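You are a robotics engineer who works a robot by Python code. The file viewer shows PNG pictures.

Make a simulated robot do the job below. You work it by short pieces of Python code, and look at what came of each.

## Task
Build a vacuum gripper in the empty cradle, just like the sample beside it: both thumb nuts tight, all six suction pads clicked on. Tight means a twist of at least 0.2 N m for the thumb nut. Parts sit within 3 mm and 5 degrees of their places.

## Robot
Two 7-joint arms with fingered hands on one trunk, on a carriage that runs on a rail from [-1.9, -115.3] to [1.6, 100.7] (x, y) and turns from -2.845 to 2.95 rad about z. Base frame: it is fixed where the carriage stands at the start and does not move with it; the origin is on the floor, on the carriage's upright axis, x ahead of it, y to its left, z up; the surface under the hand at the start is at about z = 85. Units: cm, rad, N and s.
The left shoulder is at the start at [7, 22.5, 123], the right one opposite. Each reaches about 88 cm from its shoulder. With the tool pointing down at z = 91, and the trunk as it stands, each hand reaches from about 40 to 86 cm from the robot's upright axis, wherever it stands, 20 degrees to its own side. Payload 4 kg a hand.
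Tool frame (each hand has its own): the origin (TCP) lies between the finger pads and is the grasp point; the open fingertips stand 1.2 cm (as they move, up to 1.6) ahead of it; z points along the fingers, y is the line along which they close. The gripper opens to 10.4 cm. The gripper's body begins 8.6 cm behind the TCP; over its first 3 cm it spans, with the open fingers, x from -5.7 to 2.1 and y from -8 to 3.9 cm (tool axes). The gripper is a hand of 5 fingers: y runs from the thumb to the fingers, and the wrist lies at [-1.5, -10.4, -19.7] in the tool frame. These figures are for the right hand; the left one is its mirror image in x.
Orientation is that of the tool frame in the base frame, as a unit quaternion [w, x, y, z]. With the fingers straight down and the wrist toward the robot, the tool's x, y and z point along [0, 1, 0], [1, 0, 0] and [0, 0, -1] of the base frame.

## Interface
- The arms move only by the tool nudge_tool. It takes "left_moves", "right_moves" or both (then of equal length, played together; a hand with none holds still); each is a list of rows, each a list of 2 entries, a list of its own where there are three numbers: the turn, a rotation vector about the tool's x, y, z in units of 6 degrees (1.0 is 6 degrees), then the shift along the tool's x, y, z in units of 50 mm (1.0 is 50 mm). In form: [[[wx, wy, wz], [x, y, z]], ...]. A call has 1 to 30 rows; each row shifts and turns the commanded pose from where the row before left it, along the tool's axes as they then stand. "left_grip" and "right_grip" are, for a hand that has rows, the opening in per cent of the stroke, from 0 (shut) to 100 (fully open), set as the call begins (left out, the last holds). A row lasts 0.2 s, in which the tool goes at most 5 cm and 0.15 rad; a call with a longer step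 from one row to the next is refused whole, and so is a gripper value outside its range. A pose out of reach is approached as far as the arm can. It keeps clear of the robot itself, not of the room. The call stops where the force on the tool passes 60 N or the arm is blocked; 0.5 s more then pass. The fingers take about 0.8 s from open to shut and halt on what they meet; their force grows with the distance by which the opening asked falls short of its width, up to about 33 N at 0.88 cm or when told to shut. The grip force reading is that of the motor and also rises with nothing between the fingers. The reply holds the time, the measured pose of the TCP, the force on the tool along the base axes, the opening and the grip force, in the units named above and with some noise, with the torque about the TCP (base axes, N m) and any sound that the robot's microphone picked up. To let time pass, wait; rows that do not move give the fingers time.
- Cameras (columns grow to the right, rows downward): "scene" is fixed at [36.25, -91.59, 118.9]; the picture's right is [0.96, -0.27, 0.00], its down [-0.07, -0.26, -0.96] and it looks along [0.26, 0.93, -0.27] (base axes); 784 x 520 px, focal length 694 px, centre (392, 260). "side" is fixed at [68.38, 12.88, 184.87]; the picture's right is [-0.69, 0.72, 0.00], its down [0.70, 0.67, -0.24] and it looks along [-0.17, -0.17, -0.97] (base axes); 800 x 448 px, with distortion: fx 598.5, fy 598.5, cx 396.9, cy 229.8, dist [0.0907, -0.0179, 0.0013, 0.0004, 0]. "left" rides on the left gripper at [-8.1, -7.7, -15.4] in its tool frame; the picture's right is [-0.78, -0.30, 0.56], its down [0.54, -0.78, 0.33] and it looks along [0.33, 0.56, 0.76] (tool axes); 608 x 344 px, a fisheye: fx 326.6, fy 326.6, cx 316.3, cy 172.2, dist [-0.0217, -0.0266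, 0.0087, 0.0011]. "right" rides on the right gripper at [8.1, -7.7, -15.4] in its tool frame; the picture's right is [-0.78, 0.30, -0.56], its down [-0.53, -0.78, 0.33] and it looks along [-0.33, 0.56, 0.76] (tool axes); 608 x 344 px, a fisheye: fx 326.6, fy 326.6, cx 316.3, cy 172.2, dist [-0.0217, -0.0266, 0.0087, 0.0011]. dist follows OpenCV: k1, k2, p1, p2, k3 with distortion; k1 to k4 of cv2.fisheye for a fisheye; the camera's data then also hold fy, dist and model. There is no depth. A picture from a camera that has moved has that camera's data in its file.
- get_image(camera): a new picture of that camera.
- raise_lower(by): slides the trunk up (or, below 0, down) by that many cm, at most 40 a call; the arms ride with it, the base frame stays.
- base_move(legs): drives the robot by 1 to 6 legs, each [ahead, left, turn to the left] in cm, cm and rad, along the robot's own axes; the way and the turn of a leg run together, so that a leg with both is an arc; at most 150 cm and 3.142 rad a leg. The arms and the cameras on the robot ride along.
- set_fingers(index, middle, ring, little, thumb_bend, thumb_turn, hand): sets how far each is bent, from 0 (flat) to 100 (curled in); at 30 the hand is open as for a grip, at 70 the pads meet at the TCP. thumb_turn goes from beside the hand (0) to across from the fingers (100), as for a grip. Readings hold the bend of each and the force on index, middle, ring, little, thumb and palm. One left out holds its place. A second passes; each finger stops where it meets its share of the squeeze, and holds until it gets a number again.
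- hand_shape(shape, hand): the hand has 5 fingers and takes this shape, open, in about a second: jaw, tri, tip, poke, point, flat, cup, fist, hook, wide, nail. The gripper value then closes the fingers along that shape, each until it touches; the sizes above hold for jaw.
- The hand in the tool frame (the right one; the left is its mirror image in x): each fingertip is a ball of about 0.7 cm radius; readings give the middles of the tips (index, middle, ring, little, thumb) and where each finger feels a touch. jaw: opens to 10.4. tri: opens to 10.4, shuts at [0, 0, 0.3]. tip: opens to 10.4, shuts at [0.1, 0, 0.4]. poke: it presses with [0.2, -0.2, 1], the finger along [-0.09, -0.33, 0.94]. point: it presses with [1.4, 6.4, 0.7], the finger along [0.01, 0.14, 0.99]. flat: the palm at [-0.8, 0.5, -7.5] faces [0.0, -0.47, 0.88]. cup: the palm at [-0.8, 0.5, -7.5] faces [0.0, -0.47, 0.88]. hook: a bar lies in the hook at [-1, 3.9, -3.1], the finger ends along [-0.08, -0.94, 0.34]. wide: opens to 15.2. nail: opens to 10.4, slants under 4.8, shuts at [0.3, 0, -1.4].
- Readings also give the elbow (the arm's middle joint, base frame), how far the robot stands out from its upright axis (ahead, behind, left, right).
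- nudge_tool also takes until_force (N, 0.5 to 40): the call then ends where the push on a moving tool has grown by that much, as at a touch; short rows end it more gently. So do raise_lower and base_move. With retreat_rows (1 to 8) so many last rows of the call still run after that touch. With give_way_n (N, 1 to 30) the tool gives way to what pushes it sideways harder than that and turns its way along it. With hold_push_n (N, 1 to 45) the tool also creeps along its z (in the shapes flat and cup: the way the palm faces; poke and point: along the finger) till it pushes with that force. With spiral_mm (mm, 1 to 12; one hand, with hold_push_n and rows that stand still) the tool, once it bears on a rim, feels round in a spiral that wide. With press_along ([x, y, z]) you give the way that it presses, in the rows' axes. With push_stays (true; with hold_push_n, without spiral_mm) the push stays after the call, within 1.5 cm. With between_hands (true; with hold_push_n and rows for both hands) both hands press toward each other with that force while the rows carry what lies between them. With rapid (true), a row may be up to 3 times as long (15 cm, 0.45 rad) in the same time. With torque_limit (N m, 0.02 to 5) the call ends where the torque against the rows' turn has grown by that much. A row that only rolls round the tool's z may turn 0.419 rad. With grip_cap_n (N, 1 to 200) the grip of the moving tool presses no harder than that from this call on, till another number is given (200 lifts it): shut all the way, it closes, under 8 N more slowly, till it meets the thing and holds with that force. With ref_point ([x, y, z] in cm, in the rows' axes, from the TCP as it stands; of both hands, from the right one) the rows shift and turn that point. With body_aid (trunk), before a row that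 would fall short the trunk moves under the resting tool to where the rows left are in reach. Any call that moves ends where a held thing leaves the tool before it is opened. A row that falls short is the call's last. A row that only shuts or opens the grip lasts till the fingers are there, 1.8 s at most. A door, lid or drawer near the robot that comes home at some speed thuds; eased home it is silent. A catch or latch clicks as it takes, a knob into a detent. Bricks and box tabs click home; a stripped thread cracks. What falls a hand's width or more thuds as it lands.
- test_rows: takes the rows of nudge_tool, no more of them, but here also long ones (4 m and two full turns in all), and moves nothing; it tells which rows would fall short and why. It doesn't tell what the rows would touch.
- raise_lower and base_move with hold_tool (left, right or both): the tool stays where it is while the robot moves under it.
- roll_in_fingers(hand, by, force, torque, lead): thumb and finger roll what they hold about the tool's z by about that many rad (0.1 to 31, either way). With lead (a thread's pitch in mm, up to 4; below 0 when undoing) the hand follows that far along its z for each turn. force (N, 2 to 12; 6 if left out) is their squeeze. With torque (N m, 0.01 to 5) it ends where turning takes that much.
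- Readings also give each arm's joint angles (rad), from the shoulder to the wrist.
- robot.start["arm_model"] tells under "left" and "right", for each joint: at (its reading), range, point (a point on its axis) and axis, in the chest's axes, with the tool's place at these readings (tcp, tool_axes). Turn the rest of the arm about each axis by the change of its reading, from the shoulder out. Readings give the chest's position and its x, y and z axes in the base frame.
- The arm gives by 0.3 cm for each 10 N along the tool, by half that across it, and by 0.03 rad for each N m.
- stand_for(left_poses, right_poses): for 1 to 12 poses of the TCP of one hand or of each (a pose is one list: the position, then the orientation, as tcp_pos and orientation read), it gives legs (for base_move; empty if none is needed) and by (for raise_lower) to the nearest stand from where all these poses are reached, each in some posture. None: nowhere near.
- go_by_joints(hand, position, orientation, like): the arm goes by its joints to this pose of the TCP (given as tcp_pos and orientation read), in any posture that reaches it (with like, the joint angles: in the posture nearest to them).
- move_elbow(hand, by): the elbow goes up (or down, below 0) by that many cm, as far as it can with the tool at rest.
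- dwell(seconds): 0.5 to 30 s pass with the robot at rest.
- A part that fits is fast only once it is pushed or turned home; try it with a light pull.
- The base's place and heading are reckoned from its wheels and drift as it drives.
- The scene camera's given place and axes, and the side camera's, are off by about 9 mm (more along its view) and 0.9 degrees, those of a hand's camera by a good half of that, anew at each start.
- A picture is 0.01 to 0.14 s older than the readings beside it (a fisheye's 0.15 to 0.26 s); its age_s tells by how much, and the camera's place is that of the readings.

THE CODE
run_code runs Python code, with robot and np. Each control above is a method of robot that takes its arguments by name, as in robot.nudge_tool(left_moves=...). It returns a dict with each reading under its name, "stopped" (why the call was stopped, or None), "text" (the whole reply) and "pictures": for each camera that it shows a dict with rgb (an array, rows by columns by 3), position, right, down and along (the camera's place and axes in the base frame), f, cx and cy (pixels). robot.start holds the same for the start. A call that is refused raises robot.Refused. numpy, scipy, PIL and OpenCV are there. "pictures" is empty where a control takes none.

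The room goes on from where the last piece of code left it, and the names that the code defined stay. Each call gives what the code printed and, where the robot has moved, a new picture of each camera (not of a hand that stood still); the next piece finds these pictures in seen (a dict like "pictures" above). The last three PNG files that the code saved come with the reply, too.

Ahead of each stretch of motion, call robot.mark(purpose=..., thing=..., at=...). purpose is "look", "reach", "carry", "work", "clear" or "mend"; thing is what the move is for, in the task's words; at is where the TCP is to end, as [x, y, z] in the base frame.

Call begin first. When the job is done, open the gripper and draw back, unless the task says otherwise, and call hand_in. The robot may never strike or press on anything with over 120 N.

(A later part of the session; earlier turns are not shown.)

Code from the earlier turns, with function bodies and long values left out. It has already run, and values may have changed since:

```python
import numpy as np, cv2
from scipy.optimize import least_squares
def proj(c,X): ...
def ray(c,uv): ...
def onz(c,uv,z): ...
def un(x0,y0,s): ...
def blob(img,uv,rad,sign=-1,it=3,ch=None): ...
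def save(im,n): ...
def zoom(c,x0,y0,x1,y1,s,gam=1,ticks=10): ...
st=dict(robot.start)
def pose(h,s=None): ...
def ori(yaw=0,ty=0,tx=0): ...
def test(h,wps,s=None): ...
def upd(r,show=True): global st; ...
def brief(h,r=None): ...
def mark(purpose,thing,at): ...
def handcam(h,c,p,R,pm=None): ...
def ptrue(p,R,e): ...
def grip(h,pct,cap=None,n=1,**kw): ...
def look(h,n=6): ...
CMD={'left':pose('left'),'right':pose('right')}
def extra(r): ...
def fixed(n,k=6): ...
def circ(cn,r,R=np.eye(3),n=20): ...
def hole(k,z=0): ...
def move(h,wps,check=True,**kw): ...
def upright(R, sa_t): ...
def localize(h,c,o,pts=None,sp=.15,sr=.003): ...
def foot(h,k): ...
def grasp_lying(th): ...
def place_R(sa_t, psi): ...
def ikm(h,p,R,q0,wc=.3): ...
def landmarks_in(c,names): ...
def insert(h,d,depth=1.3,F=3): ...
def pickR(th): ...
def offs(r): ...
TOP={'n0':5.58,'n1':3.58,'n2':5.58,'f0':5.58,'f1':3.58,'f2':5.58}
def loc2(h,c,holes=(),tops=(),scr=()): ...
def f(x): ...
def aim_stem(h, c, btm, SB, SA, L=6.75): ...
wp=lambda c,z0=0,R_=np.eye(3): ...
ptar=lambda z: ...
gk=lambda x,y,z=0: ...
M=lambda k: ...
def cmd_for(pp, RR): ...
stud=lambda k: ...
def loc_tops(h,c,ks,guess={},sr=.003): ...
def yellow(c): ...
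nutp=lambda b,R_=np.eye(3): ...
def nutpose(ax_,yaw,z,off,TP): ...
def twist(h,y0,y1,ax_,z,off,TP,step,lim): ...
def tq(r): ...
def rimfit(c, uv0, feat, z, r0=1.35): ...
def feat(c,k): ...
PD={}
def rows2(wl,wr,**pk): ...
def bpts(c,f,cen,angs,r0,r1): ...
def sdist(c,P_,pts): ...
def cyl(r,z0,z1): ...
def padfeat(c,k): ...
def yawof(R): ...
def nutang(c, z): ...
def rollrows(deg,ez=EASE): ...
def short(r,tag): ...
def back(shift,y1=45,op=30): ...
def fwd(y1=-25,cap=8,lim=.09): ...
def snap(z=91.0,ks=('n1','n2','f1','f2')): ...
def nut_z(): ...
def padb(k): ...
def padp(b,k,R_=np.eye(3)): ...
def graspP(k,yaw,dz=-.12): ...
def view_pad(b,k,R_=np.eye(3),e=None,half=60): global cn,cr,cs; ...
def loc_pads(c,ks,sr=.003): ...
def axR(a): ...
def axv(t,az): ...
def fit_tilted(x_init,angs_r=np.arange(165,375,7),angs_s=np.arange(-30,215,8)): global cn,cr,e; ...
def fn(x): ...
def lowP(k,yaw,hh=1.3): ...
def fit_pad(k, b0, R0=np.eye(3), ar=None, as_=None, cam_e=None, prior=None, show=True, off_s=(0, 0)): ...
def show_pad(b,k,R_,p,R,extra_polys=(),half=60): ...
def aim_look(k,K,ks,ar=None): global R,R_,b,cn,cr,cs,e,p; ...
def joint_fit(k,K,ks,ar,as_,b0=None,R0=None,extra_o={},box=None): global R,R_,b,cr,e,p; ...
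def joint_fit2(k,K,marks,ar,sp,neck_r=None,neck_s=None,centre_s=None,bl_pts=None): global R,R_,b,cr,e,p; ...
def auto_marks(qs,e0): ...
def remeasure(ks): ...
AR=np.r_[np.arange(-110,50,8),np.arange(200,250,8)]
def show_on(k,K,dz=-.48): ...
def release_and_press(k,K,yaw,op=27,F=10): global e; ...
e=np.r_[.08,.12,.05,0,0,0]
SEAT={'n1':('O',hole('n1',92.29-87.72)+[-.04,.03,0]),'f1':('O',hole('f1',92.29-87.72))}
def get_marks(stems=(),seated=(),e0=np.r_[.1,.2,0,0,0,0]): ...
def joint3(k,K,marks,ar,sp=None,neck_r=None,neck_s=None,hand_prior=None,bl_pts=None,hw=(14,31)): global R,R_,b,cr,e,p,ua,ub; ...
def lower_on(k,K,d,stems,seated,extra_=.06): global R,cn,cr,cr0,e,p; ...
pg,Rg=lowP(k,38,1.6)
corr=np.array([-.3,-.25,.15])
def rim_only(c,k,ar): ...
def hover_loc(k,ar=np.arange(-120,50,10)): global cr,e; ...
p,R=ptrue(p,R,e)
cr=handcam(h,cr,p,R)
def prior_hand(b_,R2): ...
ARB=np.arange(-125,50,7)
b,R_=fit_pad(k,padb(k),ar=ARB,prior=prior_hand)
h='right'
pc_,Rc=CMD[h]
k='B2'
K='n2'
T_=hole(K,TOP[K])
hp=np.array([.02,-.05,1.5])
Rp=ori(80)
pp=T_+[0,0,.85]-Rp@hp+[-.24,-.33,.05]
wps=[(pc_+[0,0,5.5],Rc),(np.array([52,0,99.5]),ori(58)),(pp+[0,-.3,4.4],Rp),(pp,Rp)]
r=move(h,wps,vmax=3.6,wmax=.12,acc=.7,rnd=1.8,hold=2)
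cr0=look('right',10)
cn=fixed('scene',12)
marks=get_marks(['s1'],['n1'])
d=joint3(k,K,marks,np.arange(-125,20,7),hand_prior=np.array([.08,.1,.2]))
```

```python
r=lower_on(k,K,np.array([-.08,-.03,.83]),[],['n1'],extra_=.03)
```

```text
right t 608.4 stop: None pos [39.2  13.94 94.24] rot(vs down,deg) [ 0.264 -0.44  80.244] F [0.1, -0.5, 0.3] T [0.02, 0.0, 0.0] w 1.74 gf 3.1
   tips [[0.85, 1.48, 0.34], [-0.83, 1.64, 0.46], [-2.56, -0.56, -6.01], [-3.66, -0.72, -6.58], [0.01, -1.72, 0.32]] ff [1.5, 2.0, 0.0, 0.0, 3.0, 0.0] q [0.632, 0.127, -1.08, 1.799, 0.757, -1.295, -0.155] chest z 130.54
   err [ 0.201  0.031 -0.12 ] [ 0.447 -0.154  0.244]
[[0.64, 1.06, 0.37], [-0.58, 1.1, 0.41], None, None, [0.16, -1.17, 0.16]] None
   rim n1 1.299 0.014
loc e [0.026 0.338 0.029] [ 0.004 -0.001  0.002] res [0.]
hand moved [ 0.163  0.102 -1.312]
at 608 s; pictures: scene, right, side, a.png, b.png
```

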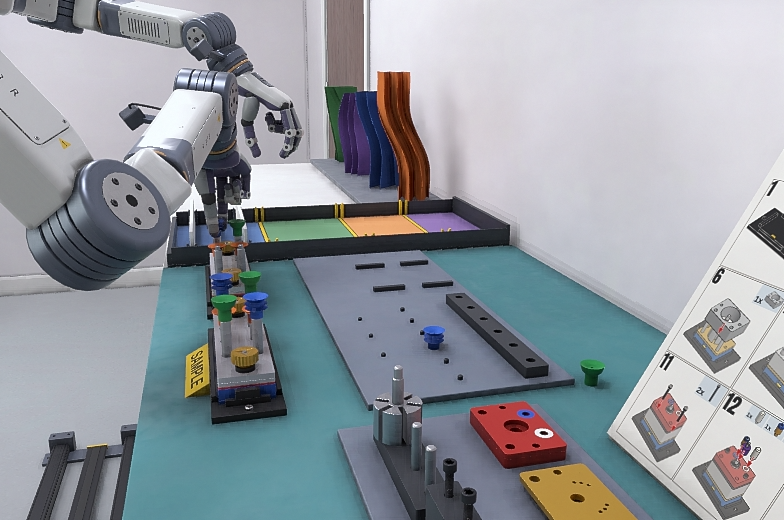

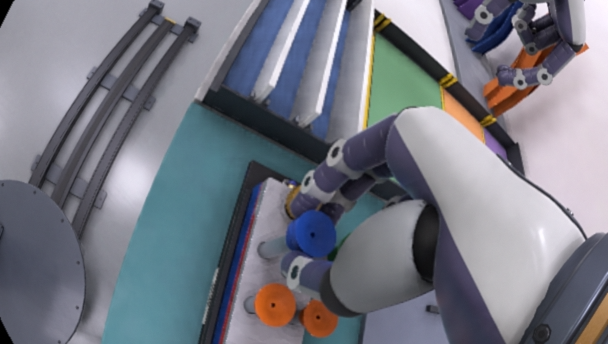

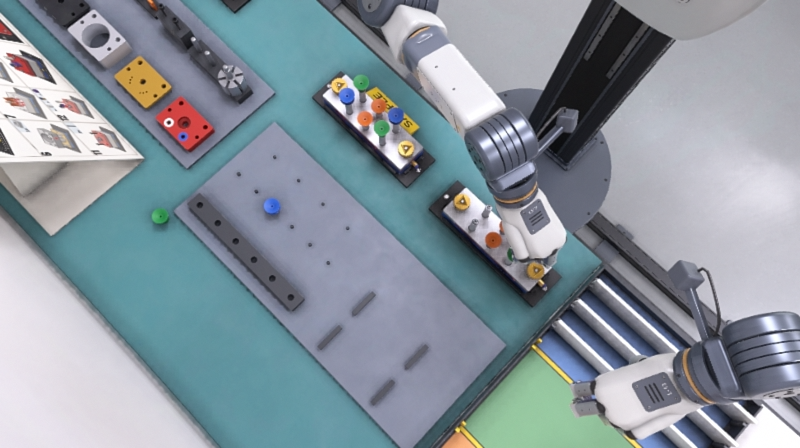

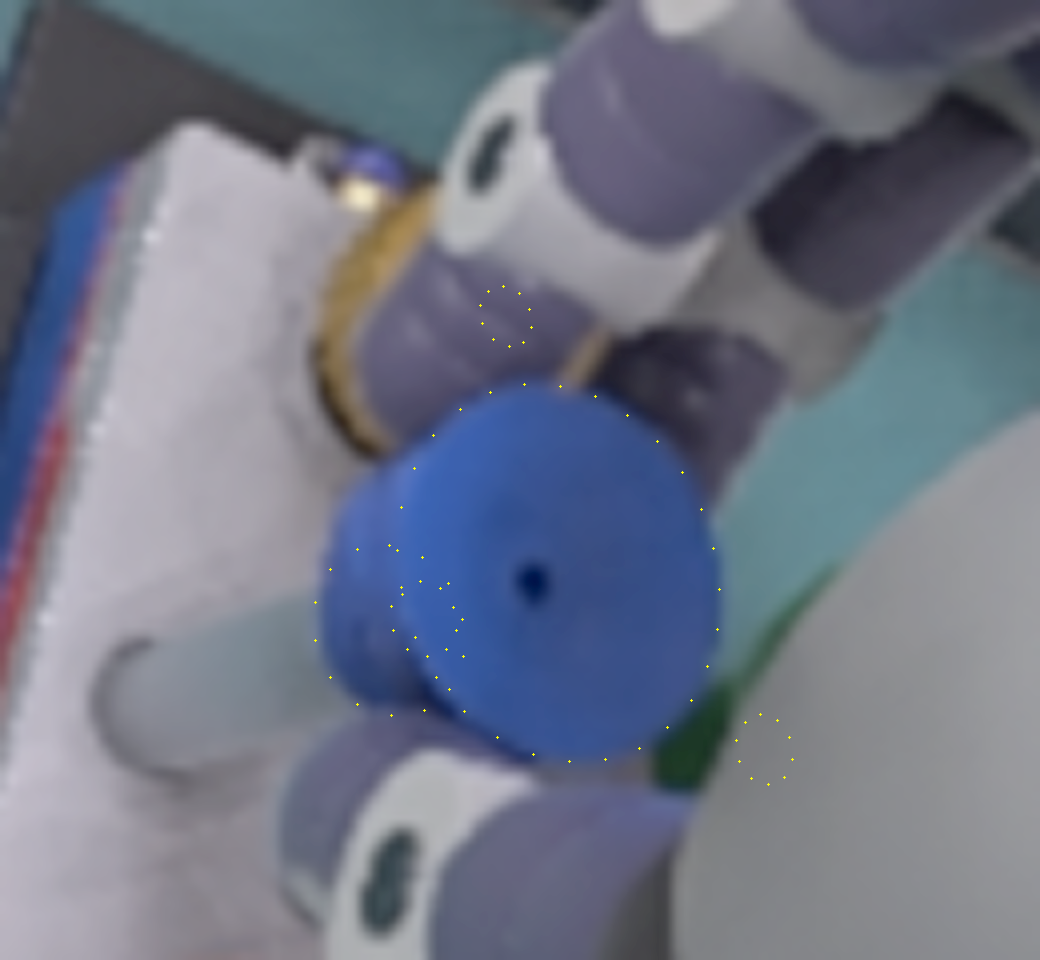

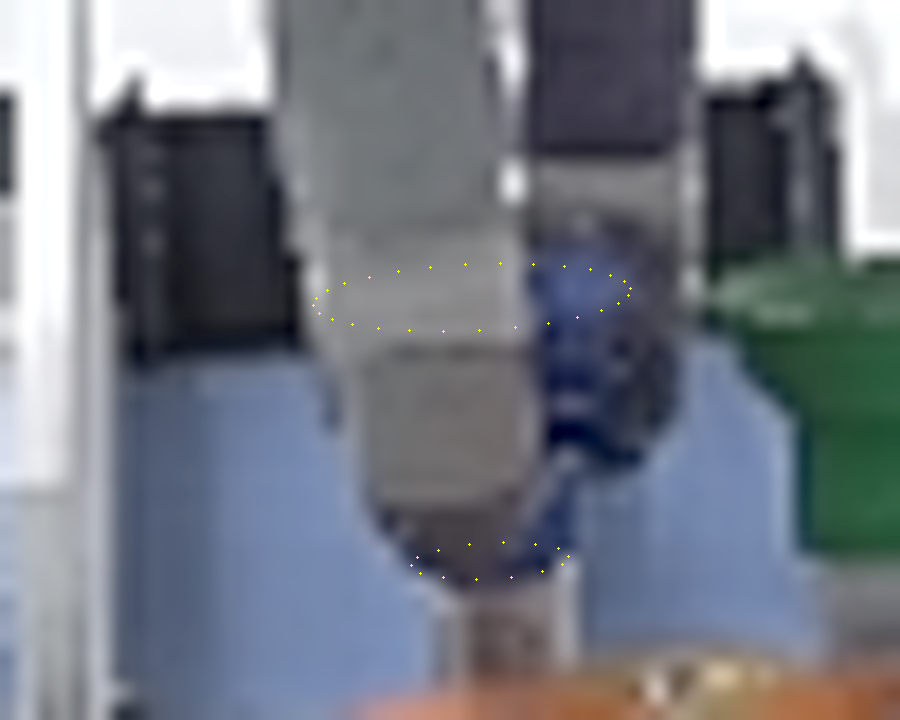

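```python
r=release_and_press('B2','n2',80,op=29)
```

```text
cmd-true [-0.227 -0.369  0.091]
right t 611.2 stop: None pos [38.99 13.78 96.94] rot(vs down,deg) [ 0.264 -0.617 80.243] F [0.3, -1.6, 0.0] T [0.02, 0.02, 0.03] w 2.93 gf 0.0
   tips [[0.93, 2.2, 0.35], [-0.81, 2.3, 0.37], [-2.47, -0.65, -5.62], [-3.61, -0.8, -6.23], [-0.01, -2.42, 0.24]] ff [0.1, 0.0, 0.1, 0.0, 0.0, 0.1] q [0.665, 0.119, -1.059, 1.843, 0.778, -1.356, -0.12] chest z 130.54
   err [ 0.101  0.064 -0.151] [ 0.551 -0.278  0.244]
pad vs place [-0.01   0.048  0.   ] 1.3234086145894552 0.0915022078897494
right t 615.2 stop: stopped in row 13 (right hand): the force on the tool changed by as much as was asked; the commanded pose now lies on the row's line, as far along as the tool got pos [38.94 13.8  96.07] rot(vs down,deg) [ 0.264 -0.44  80.244] F [-0.3, 0.4, 0.7] T [-0.04, 0.0, 0.01] w 0.0 gf 8.0
   tips [[0.88, 0.19, 0.43], [-0.71, 0.2, 0.43], [-2.48, -0.34, -6.64], [-3.7, -0.49, -7.04], [0.05, -0.48, 0.18]] ff [0.1, 0.0, 0.1, 0.0, 0.1, 0.0] q [0.653, 0.124, -1.068, 1.833, 0.771, -1.337, -0.131] chest z 130.53
   err [0.051 0.084 0.979] [ 0.447 -0.154  0.244]
   > heard: snap
   > stopped in row 13 (right hand): the force on the tool changed by as much as was asked; the commanded pose now lies on the row's line, as far along as the tool got
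snap
at 615 s; pictures: scene, right, side, b.png, a.png, c.png
```

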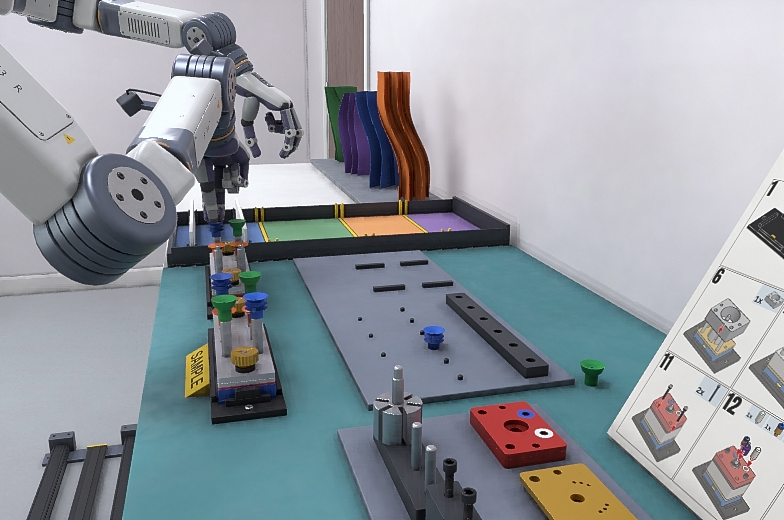

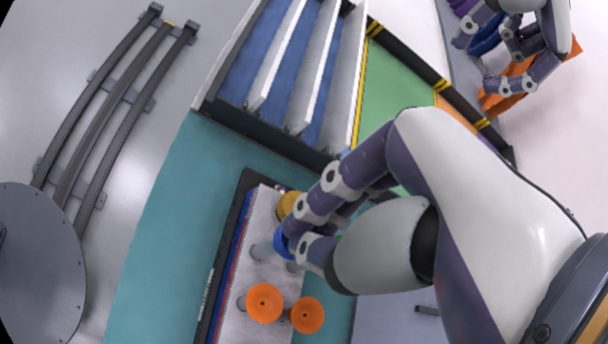

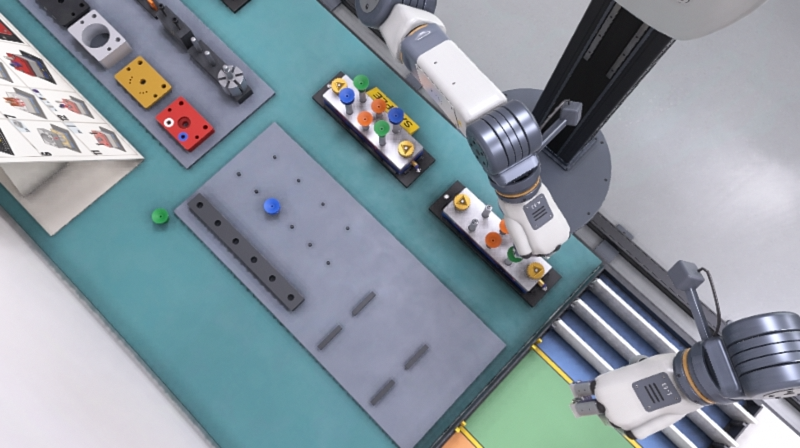

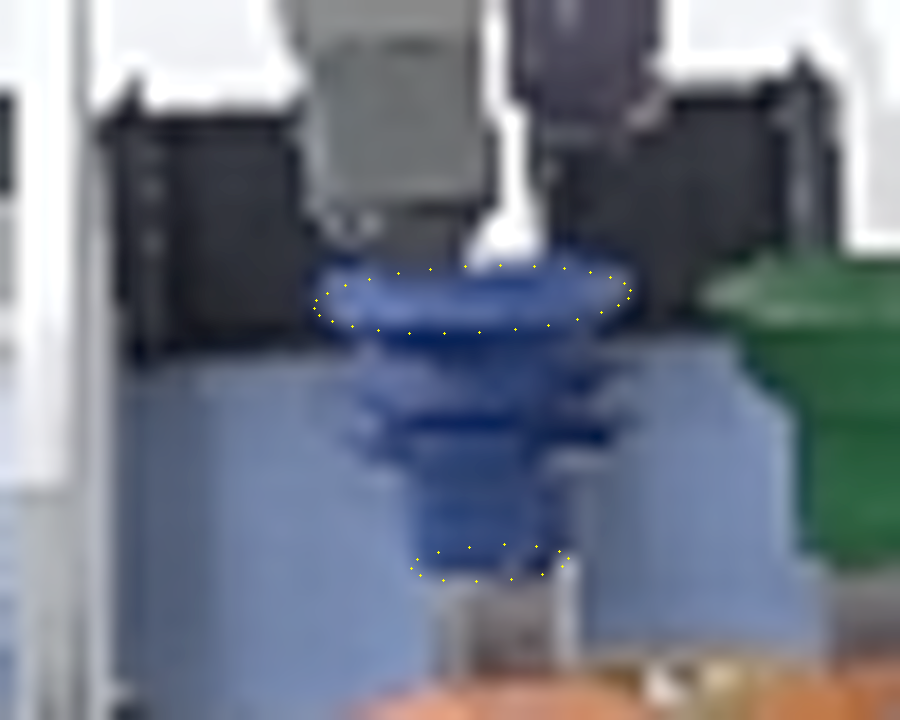

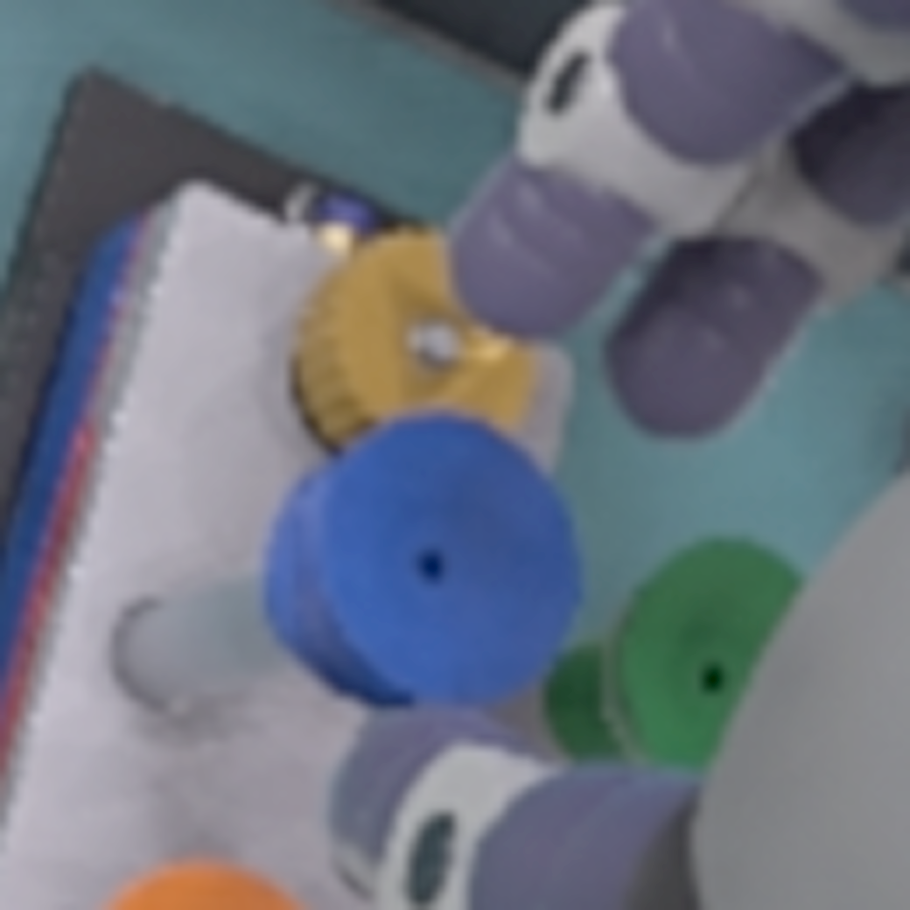

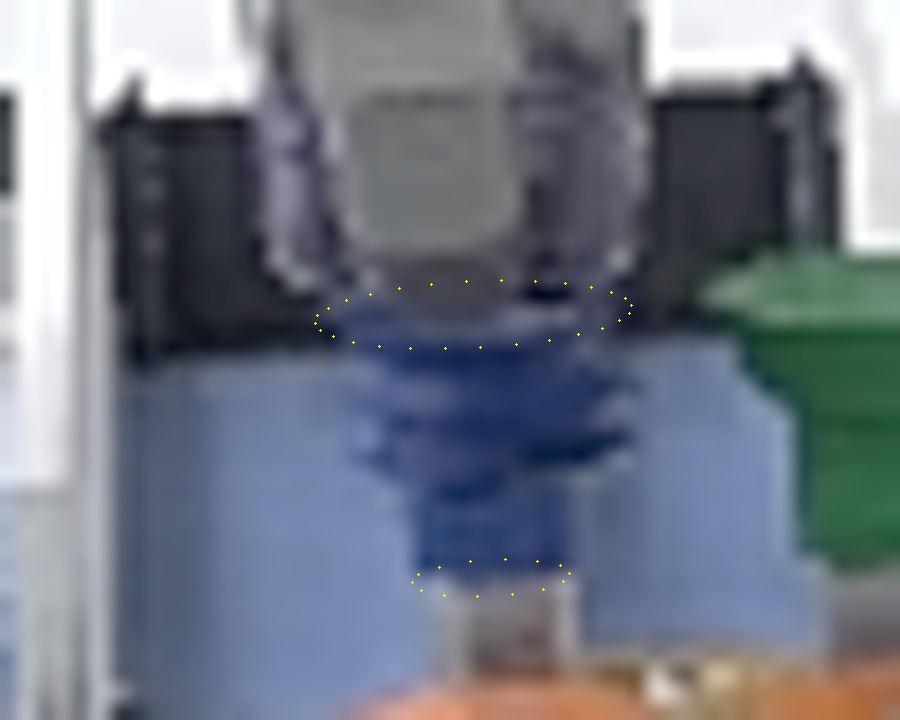

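```python
h='right'; cs=fixed('side',6); remeasure(['G1','B1'])
u_=un(130,140,5); print('tray corner',onz(cs,[u_(220,355),u_(400,195),u_(420,560)],85.87))
SEAT['n2']=('B',hole('n2',TOP['n2']-.63+2.3))
k='G1'
for y in (0,10,20,28):
    pg,Rg=lowP(k,y,1.3); print(y,test(h,[(pose(h)[0]+[0,0,3],pose(h)[1]),(np.array([58,-10,99.]),ori(45)),(pg+[0,0,5],Rg),(pg-[0,0,.5],Rg)]).split('\n')[0][:160])
save(zoom(cs,90,120,260,270,6),'a.png')
```

```text
G1 [ 0.001 -0.     0.   ] 1.31 0.03
B1 [-0.002  0.004  0.   ] 1.34 0.032
tray corner [[ 74.054 -32.25   85.87 ]
 [ 66.141 -32.229  85.87 ]
 [ 74.212 -22.269  85.87 ]]
0 every row is in reach
10 every row is in reach
20 right hand would fall short: row 4 (row 4: the arm is stretched; short by 0.7 cm and 0.0 rad; the last pose is in reach with the trunk moved by -5.0 cm; with bo
28 right hand would fall short: row 4 (row 4: the arm is stretched; short by 3.9 cm and 0.0 rad; the last pose is in reach with the trunk moved by -5.0 cm; with bo
at 615 s; pictures: scene, side, a.png
```

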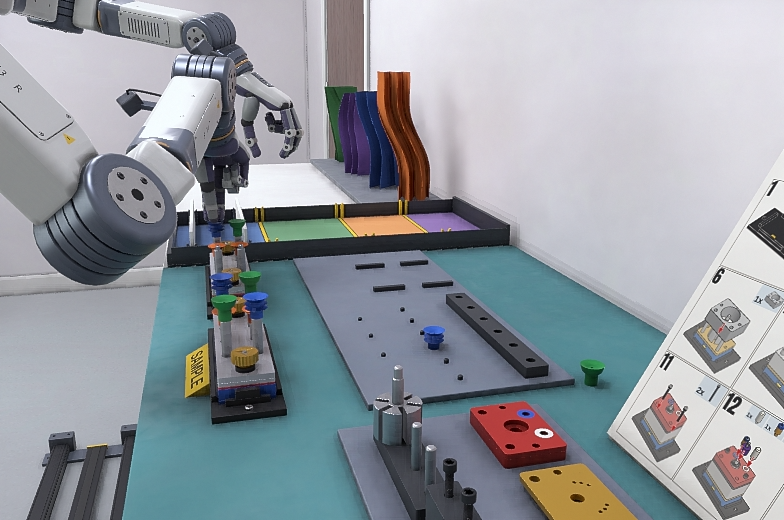

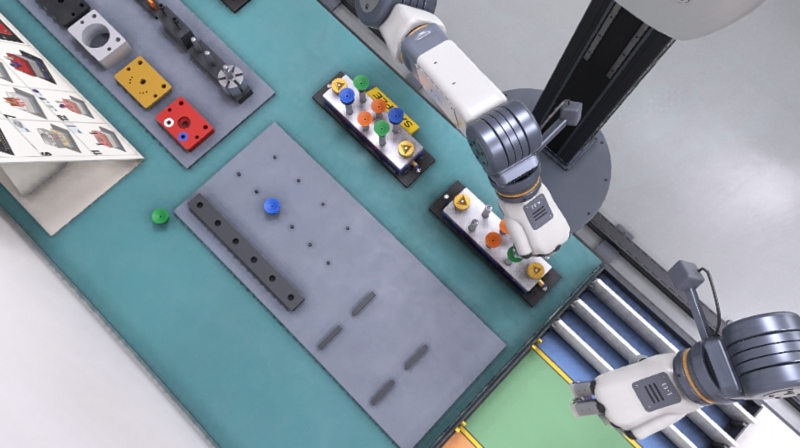

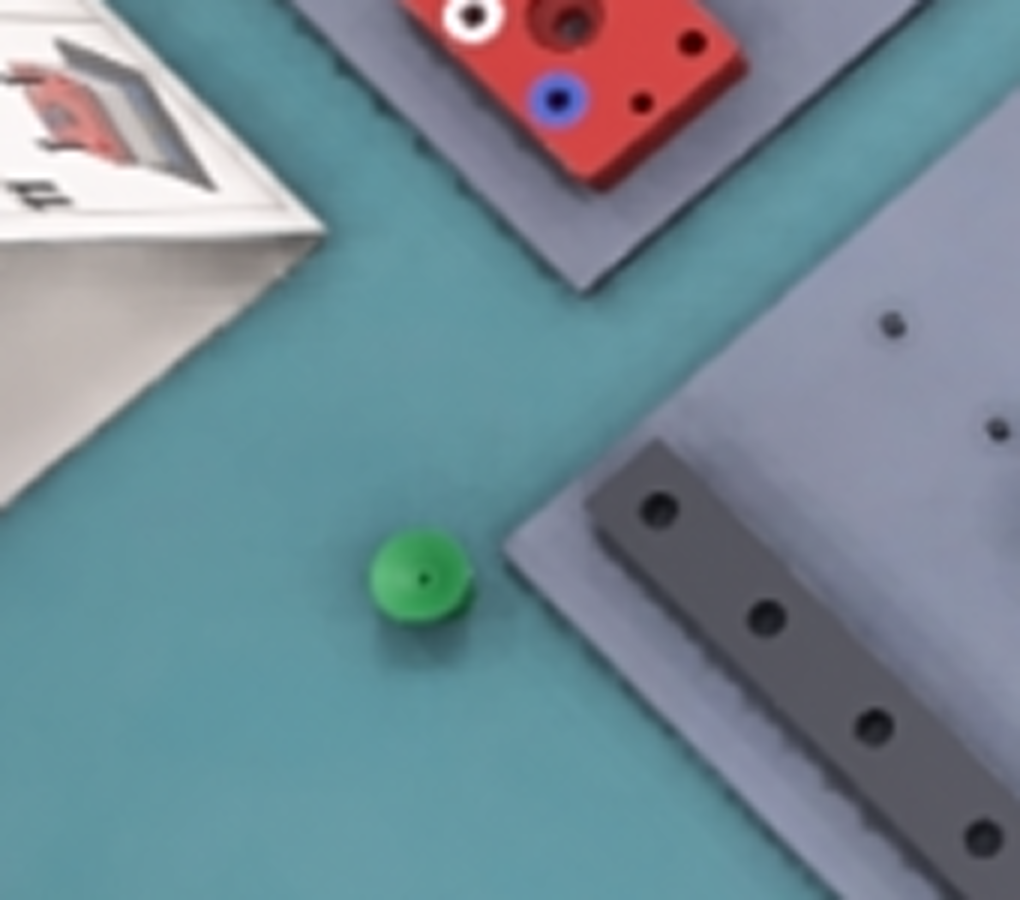

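```python
cn=fixed('scene',3)
u6=un(90,120,6)
def plane(c,a,b_): d=ray(c,np.array([a,b_])); n=np.cross(d[0],d[1]); return n/np.linalg.norm(n),c['position']
n1_,c1=plane(cs,u6(325,232),u6(0,238)); n2_,c2_=plane(cn,(608,435),(775,176))
for z in (86,95,105): print(z,np.linalg.solve(np.array([n1_,n2_,[0,0,1.]]),[n1_@c1,n2_@c2_,z]))
for y,dz in ((35,7),(35,9),(32,8),(35,11)):
    pg,Rg=lowP(k,y,1.3); print(y,dz,test(h,[(pose(h)[0]+[0,0,3],pose(h)[1]),(np.array([58,-10,101.]),ori(55)),(pg+[0,0,dz+3],Rg),(pg+[0,0,dz-1.5],Rg)]).split('\n')[0][:160])
print(pose('left')[0],st['left_elbow'],st['right_elbow'])
```

```text
86 [ 71.79  -43.158  86.   ]
95 [ 77.085 -43.392  95.   ]
105 [ 82.968 -43.651 105.   ]
35 7 right hand would fall short: row 4 (row 4: joint 4 at its end (1 is at the shoulder); short by 1.1 cm and 0.0 rad; the last pose is in reach with the trunk move
35 9 every row is in reach
32 8 every row is in reach
35 11 every row is in reach
[ 50.01  33.14 102.91] [14.62, 55.51, 128.63] [28.41, -25.3, 103.99]
at 615 s; pictures: scene, side
```

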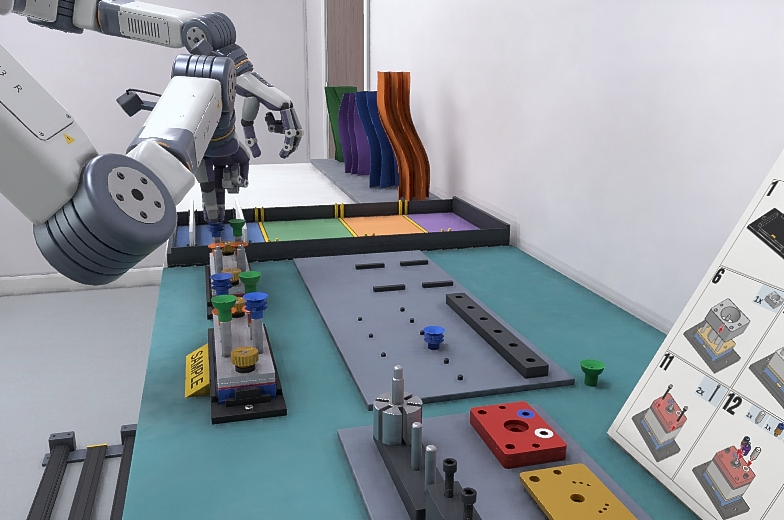

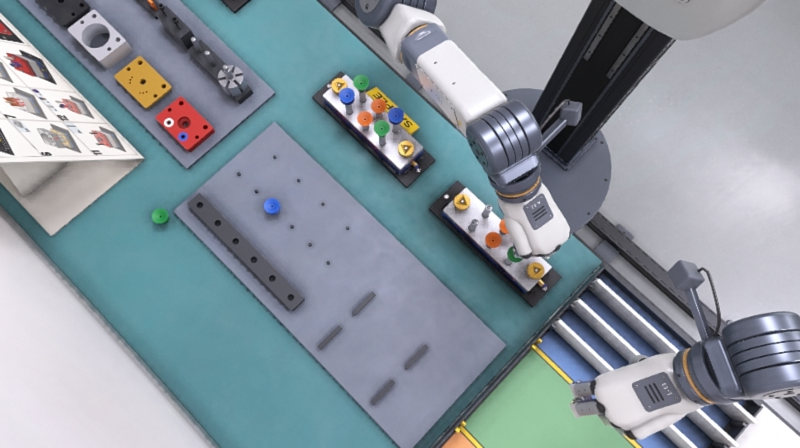

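```python
h='right'; pc_,Rc=CMD[h]; k='G1'
pg,Rg=lowP(k,35,1.3)
mark('reach','suction pad',pg)
corr=np.array([-.3,-.15,.35])
wps=[(pc_+[0,0,2.6],Rc),(np.array([57,-9,100.]),ori(56)),(pg+corr+[0,0,13.],Rg)]
r=move(h,wps,grip=30,grip_cap_n=10,vmax=4.,acc=.9,rnd=2.)
dz=pg[2]+3.0-pose(h)[0][2]; print('trunk by',dz)
z0=st['chest position'][2]
r=upd(robot.raise_lower(by=float(dz))); brief(h); extra(r); print(pose('left')[0])
for hh in ('left','right'): CMD[hh]=(CMD[hh][0]+[0,0,dz],CMD[hh][1])
hover_loc(k)
```

```text
right t 619.6 stop: None pos [ 75.96 -32.51  99.49] rot(vs down,deg) [ 0.247 -0.412 35.486] F [-0.3, -0.2, 0.9] T [0.01, -0.02, -0.02] w 2.98 gf 0.2
   tips [[0.75, 2.31, 0.38], [-0.7, 2.25, 0.39], [-2.52, -0.71, -5.51], [-3.63, -0.83, -6.24], [-0.04, -2.32, 0.33]] ff [0.0, 0.1, 0.0, 0.0, 0.0, 0.1] q [1.161, 0.415, -0.55, 0.527, 1.129, -1.131, -0.824] chest z 130.54
   err [ 0.179  0.21  -0.23 ] [ 0.354 -0.313  0.486]
trunk by -10.11999999999999
right t 621.5 stop: None pos [ 75.97 -32.49  89.4 ] rot(vs down,deg) [ 0.165 -0.494 35.486] F [-0.3, 0.4, 0.8] T [-0.01, 0.0, -0.03] w 2.98 gf 0.0
   tips [[0.75, 2.31, 0.38], [-0.7, 2.25, 0.39], [-2.52, -0.71, -5.51], [-3.63, -0.83, -6.24], [-0.04, -2.32, 0.33]] ff [0.0, 0.1, 0.0, 0.0, 0.1, 0.0] q [1.161, 0.417, -0.557, 0.527, 1.134, -1.127, -0.826] chest z 120.67
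[49.98 32.95 92.96]
seen [-0.028  0.059  0.   ] [-0.1 -0.1  0.  -0.  -0.1 -0.   0.2  0.2  0.1 -0.1  0.1  0.1 -0.2 -0.  -0.1  0.1 -0.2]
loc e [ 0.018 -0.057  0.017] [-0.001 -0.    -0.   ] res [0.]
hand - grasp [-0.093  0.024  3.047]
at 621 s; pictures: scene, right, left, side, a.png, b.png, c.png
```

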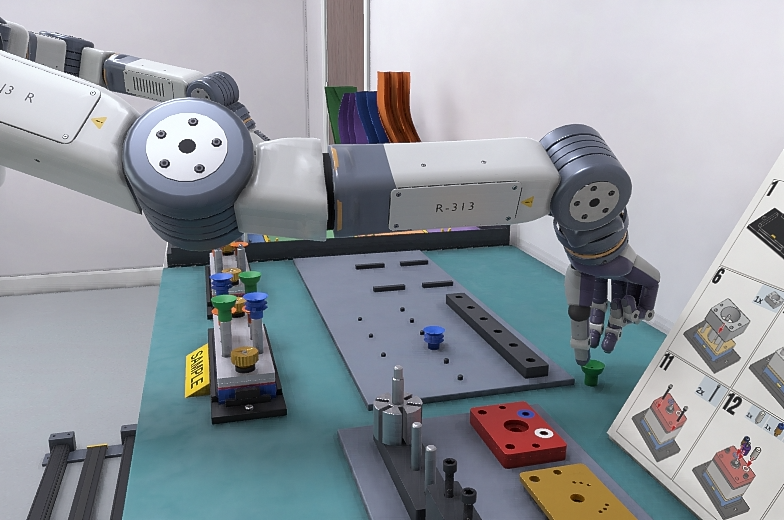

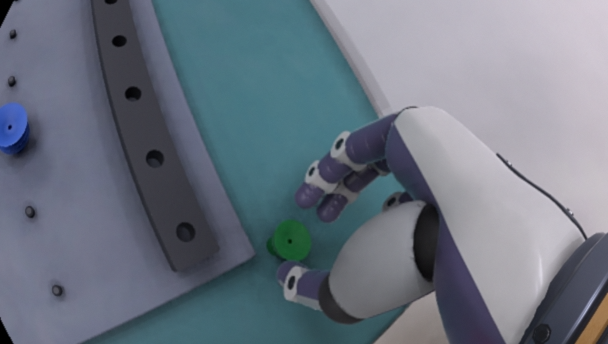

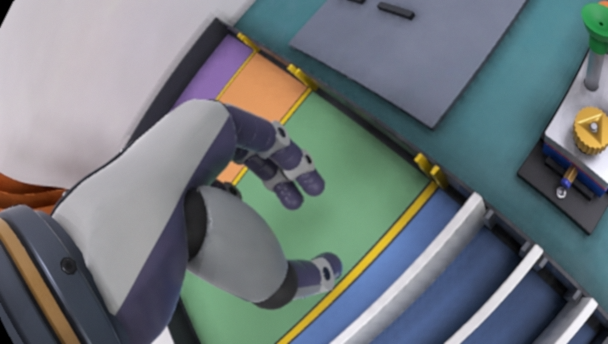

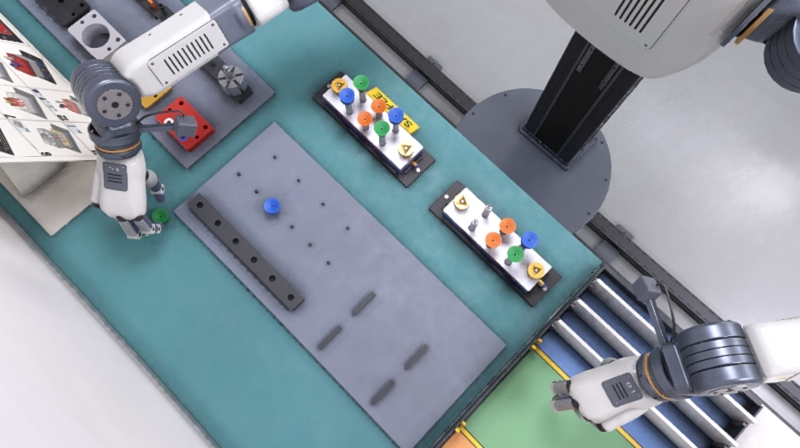

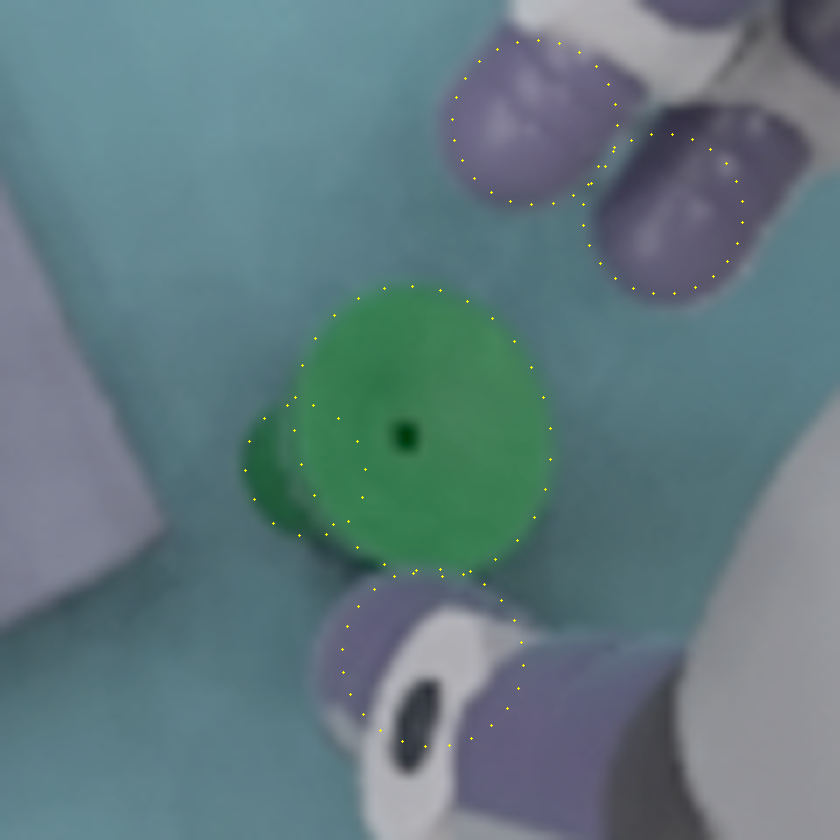

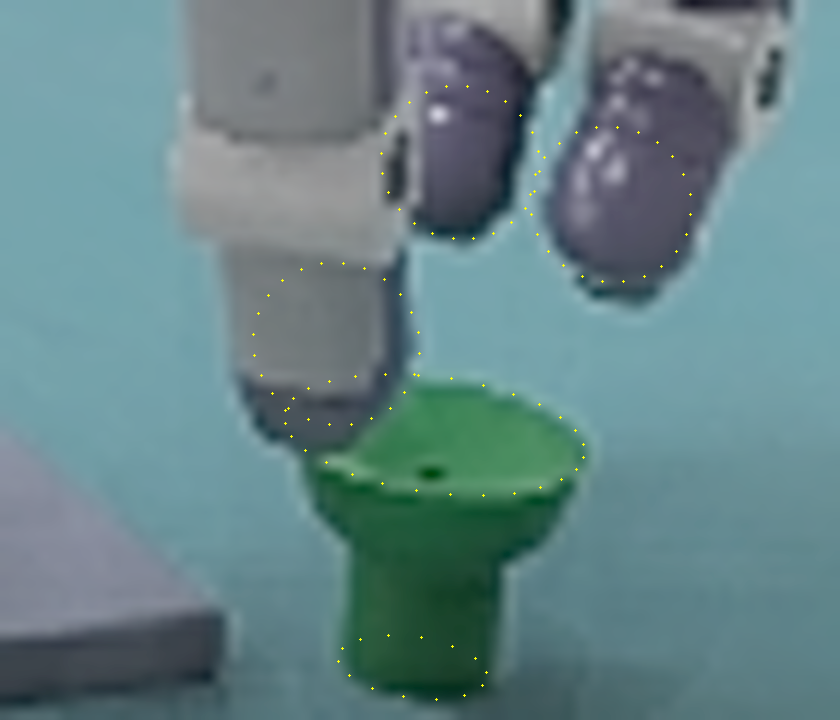

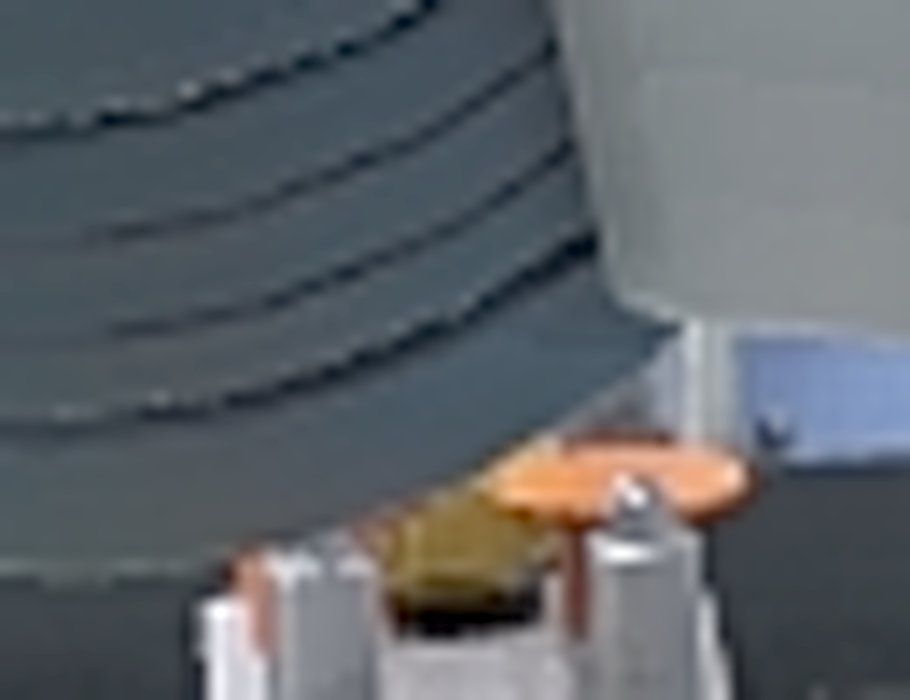

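```python
h='right'; pc_,Rc=CMD[h]; d=-np.array([-.07,.04,3.0]); k='G1'; print(st['right_elbow'])
r=move(h,[(pc_+d,Rc)],vmax=.7,acc=.3,until_force=2)
if not r['stopped']:
    r=grip(h,8,cap=3,n=1); print(r.get('right_touch')); extra(r)
cr=look('right',6); cn=fixed('scene',8); p,R=pose(h); p,R=ptrue(p,R,e); cr=handcam(h,cr,p,R); print(p-pg)
def prior_hand(b_,R2): 
    q=R.T@(b_-p); return np.array([(q[2]-1.2)/.2,(q[0]-.03)/.08])
b,R_=fit_pad(k,padb(k),ar=AR,prior=prior_hand)
print('in hand',R.T@(b-p),R.T@R_[:,2]); show_pad(b,k,R_,p,R)
```

```text
[36.3, -35.33, 109.27]
right t 623.4 stop: None pos [ 76.08 -32.56  86.45] rot(vs down,deg) [ 0.247 -0.412 35.486] F [-0.1, 0.0, 0.2] T [-0.01, 0.03, 0.01] w 2.98 gf 0.0
   tips [[0.75, 2.31, 0.38], [-0.7, 2.25, 0.39], [-2.52, -0.71, -5.51], [-3.63, -0.83, -6.24], [-0.04, -2.32, 0.33]] ff [0.0, 0.0, 0.1, 0.0, 0.0, 0.1] q [1.162, 0.377, -0.541, 0.408, 1.145, -1.068, -0.911] chest z 120.66
   err [ 0.229  0.2   -0.15 ] [ 0.354 -0.313  0.486]
right t 624.7 stop: None pos [ 76.08 -32.55  86.45] rot(vs down,deg) [ 0.247 -0.412 35.486] F [0.5, -0.8, -0.1] T [0.0, -0.01, 0.02] w 1.33 gf 3.2
   tips [[0.88, 1.3, 0.44], [-0.76, 1.27, 0.41], [-2.56, -0.71, -5.95], [-3.59, -0.89, -6.42], [0.03, -1.4, 0.35]] ff [0.6, 1.0, 0.0, 0.0, 1.5, 0.0] q [1.162, 0.377, -0.541, 0.408, 1.145, -1.068, -0.911] chest z 120.66
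[[0.51, 0.83, 0.1], [-0.51, 0.69, 0.11], None, None, [-0.07, -0.87, -0.12]]
   > left_mean force: [-0.09, -0.17, -0.1]
   > right_mean force: [-0.08, -0.11, 0.27]
[ 0.017 -0.036  0.097]
pad foot [ 75.981 -32.637  85.369] lean deg [0.495 1.275] sd [0.08  0.013 0.098] [0.911 1.114] bias 0.24 mad 0.07
in hand [ 0.042 -0.121  1.098] [ 0.015  0.028 -0.999]
at 625 s; pictures: scene, right, side, a.png, b.png
```

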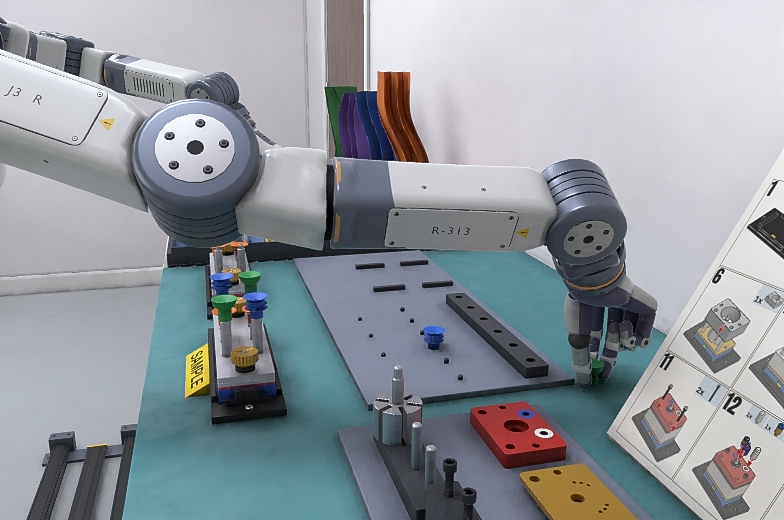

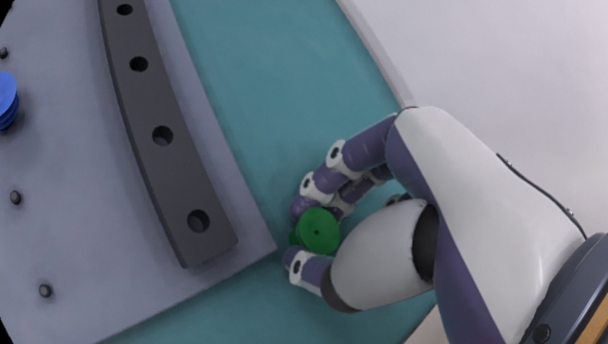

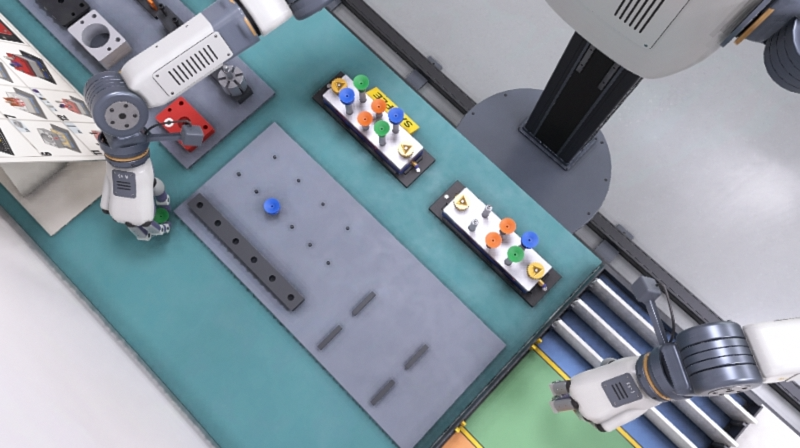

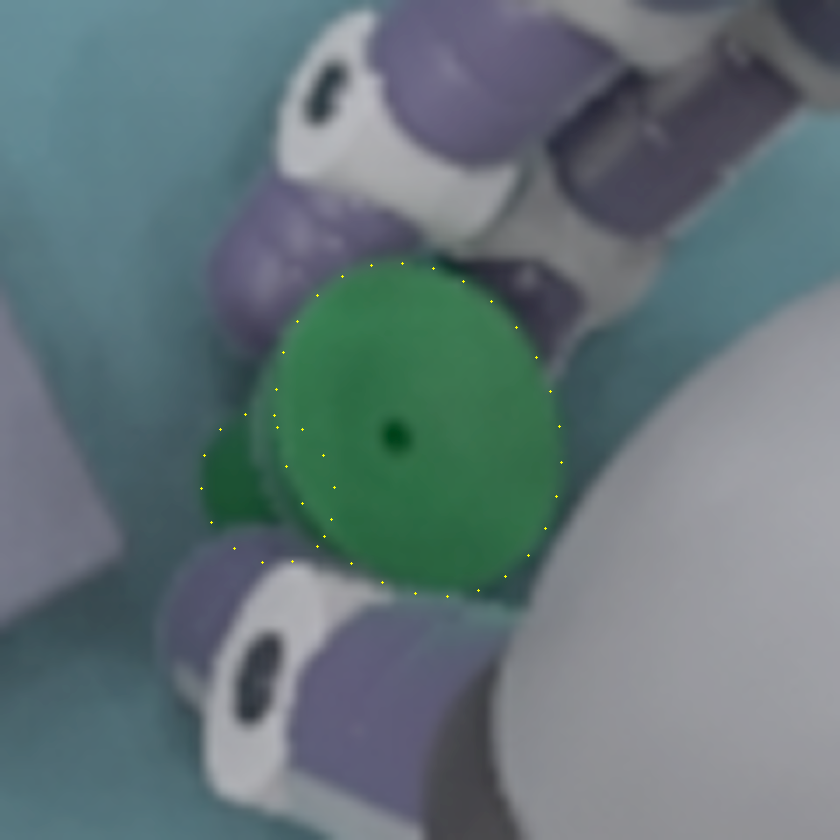

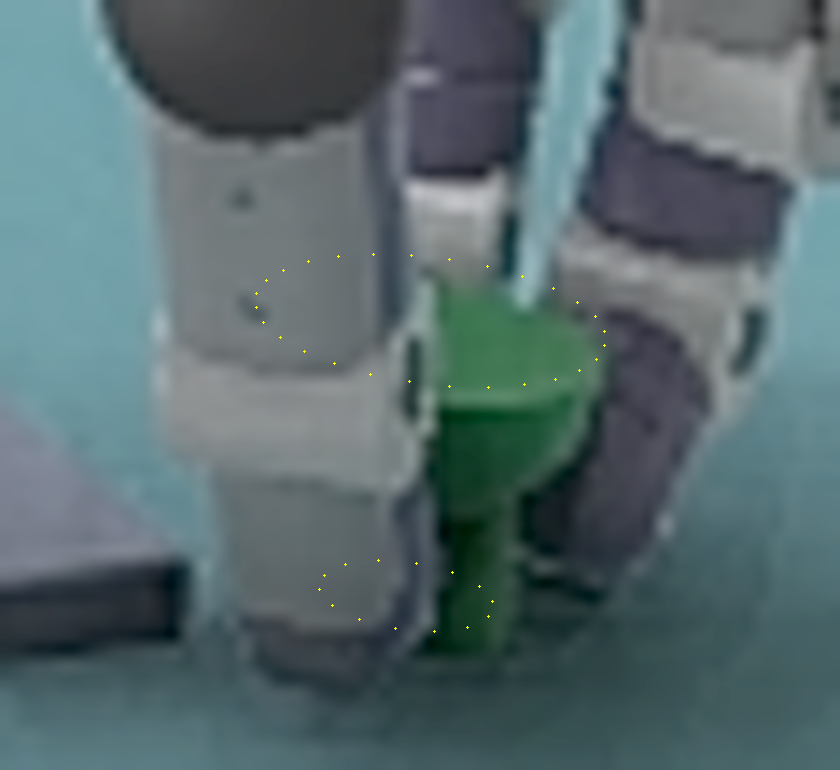

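```python
h='right'; k='G1'; K='n0'; T_=hole(K,TOP[K])
hp=np.array([.06,-.1,1.12]); ha=np.array([0.01,.01,-1.]); ha/=np.linalg.norm(ha)
Rp=ori(50); pp=T_+[0,0,.85]-Rp@hp+[-.19,-.3,.05]
mark('carry','suction pad',pp-[0,0,1.4])
r=upd(robot.raise_lower(by=10.)); brief(h); extra(r)
for hh in ('left','right'): CMD[hh]=(CMD[hh][0]+[0,0,10.],CMD[hh][1])
wps=[(np.array([58,-13,99.]),ori(42)),(pp+[.3,-.3,3.8],Rp),(pp,Rp)]
r=move(h,wps,vmax=3.8,wmax=.12,acc=.8,rnd=2.,hold=2); print(r.get('right_touch'))
cr0=look('right',10); cn=fixed('scene',12)
marks=get_marks([],['n1']); 
c=handcam('right',cr0,*ptrue(*pose('right'),np.r_[.08,.2,0,0,0,0]))
def hole_mark(q,depth):
    col,X=SEAT[q]; X=X-[0,0,depth]; uv=proj(c,X)[0]; return X,blob(cr0['rgb'],uv,4.5,it=5)
d=joint3(k,K,marks,AR,hand_prior=np.array([.1,.1,.2]))
save(zoom(cr0,170,60,410,344,4),'c.png')
```

```text
right t 626.5 stop: None pos [ 75.99 -32.58  96.32] rot(vs down,deg) [ 0.165 -0.329 35.486] F [-0.3, -1.2, -0.1] T [-0.02, -0.01, 0.04] w 1.34 gf 2.7
   tips [[0.87, 1.16, 0.23], [-0.85, 1.25, 0.4], [-2.53, -0.59, -5.99], [-3.55, -0.71, -6.68], [0.03, -1.4, 0.35]] ff [0.8, 1.4, 0.0, 0.0, 2.0, 0.0] q [1.157, 0.377, -0.534, 0.415, 1.138, -1.07, -0.908] chest z 130.39
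right t 631.0 stop: None pos [39.02  5.76 95.14] rot(vs down,deg) [ 0.502 -0.167 50.014] F [-0.4, 0.5, 0.3] T [0.01, -0.02, -0.03] w 1.2 gf 2.9
   tips [[0.8, 1.1, 0.39], [-0.93, 1.19, 0.38], [-2.53, -0.59, -5.99], [-3.55, -0.71, -6.68], [-0.1, -1.44, 0.27]] ff [1.0, 1.3, 0.1, 0.1, 1.8, 0.0] q [0.482, 0.291, -1.018, 2.103, 0.405, -1.428, 0.347] chest z 130.45
   err [ 0.14  -0.143 -0.18 ] [0.509 0.059 0.014]
   > left_mean force: [-0.32, -0.22, -0.35]
   > right_mean force: [-0.35, 0.25, 0.24]
[[0.42, 0.85, 0.12], [-0.62, 0.79, 0.15], None, None, [-0.06, -0.78, -0.12]]
   rim n1 1.308 0.054
e [-0.011  0.382 -0.041] [0.007 0.005 0.006] bias 0.12
   res [ 0.7  0.5 -0.4 -0.5 -0.6 -0.   0.3  1.   0.2  0.4 -0.2 -0.5 -0.5 -0.1 -0.  -0.2  0.4  0.5 -0.1 -0.2  1.4  0.2 -0.7 -0.9 -0.5 -0.1  0.6]
   res [-0.1 -0.2]
   res [-0.1  0.4 -0.9]
foot - nipple top [-0.031 -0.025  0.849] lean [-1.602 -2.07 ] sd [0.124 0.057 0.173] [1.127 1.486] in hand [ 0.054 -0.059  0.95 ] [ 0.005 -0.039 -0.999]
at 631 s; pictures: scene, right, left, side, a.png, b.png, c.png
```

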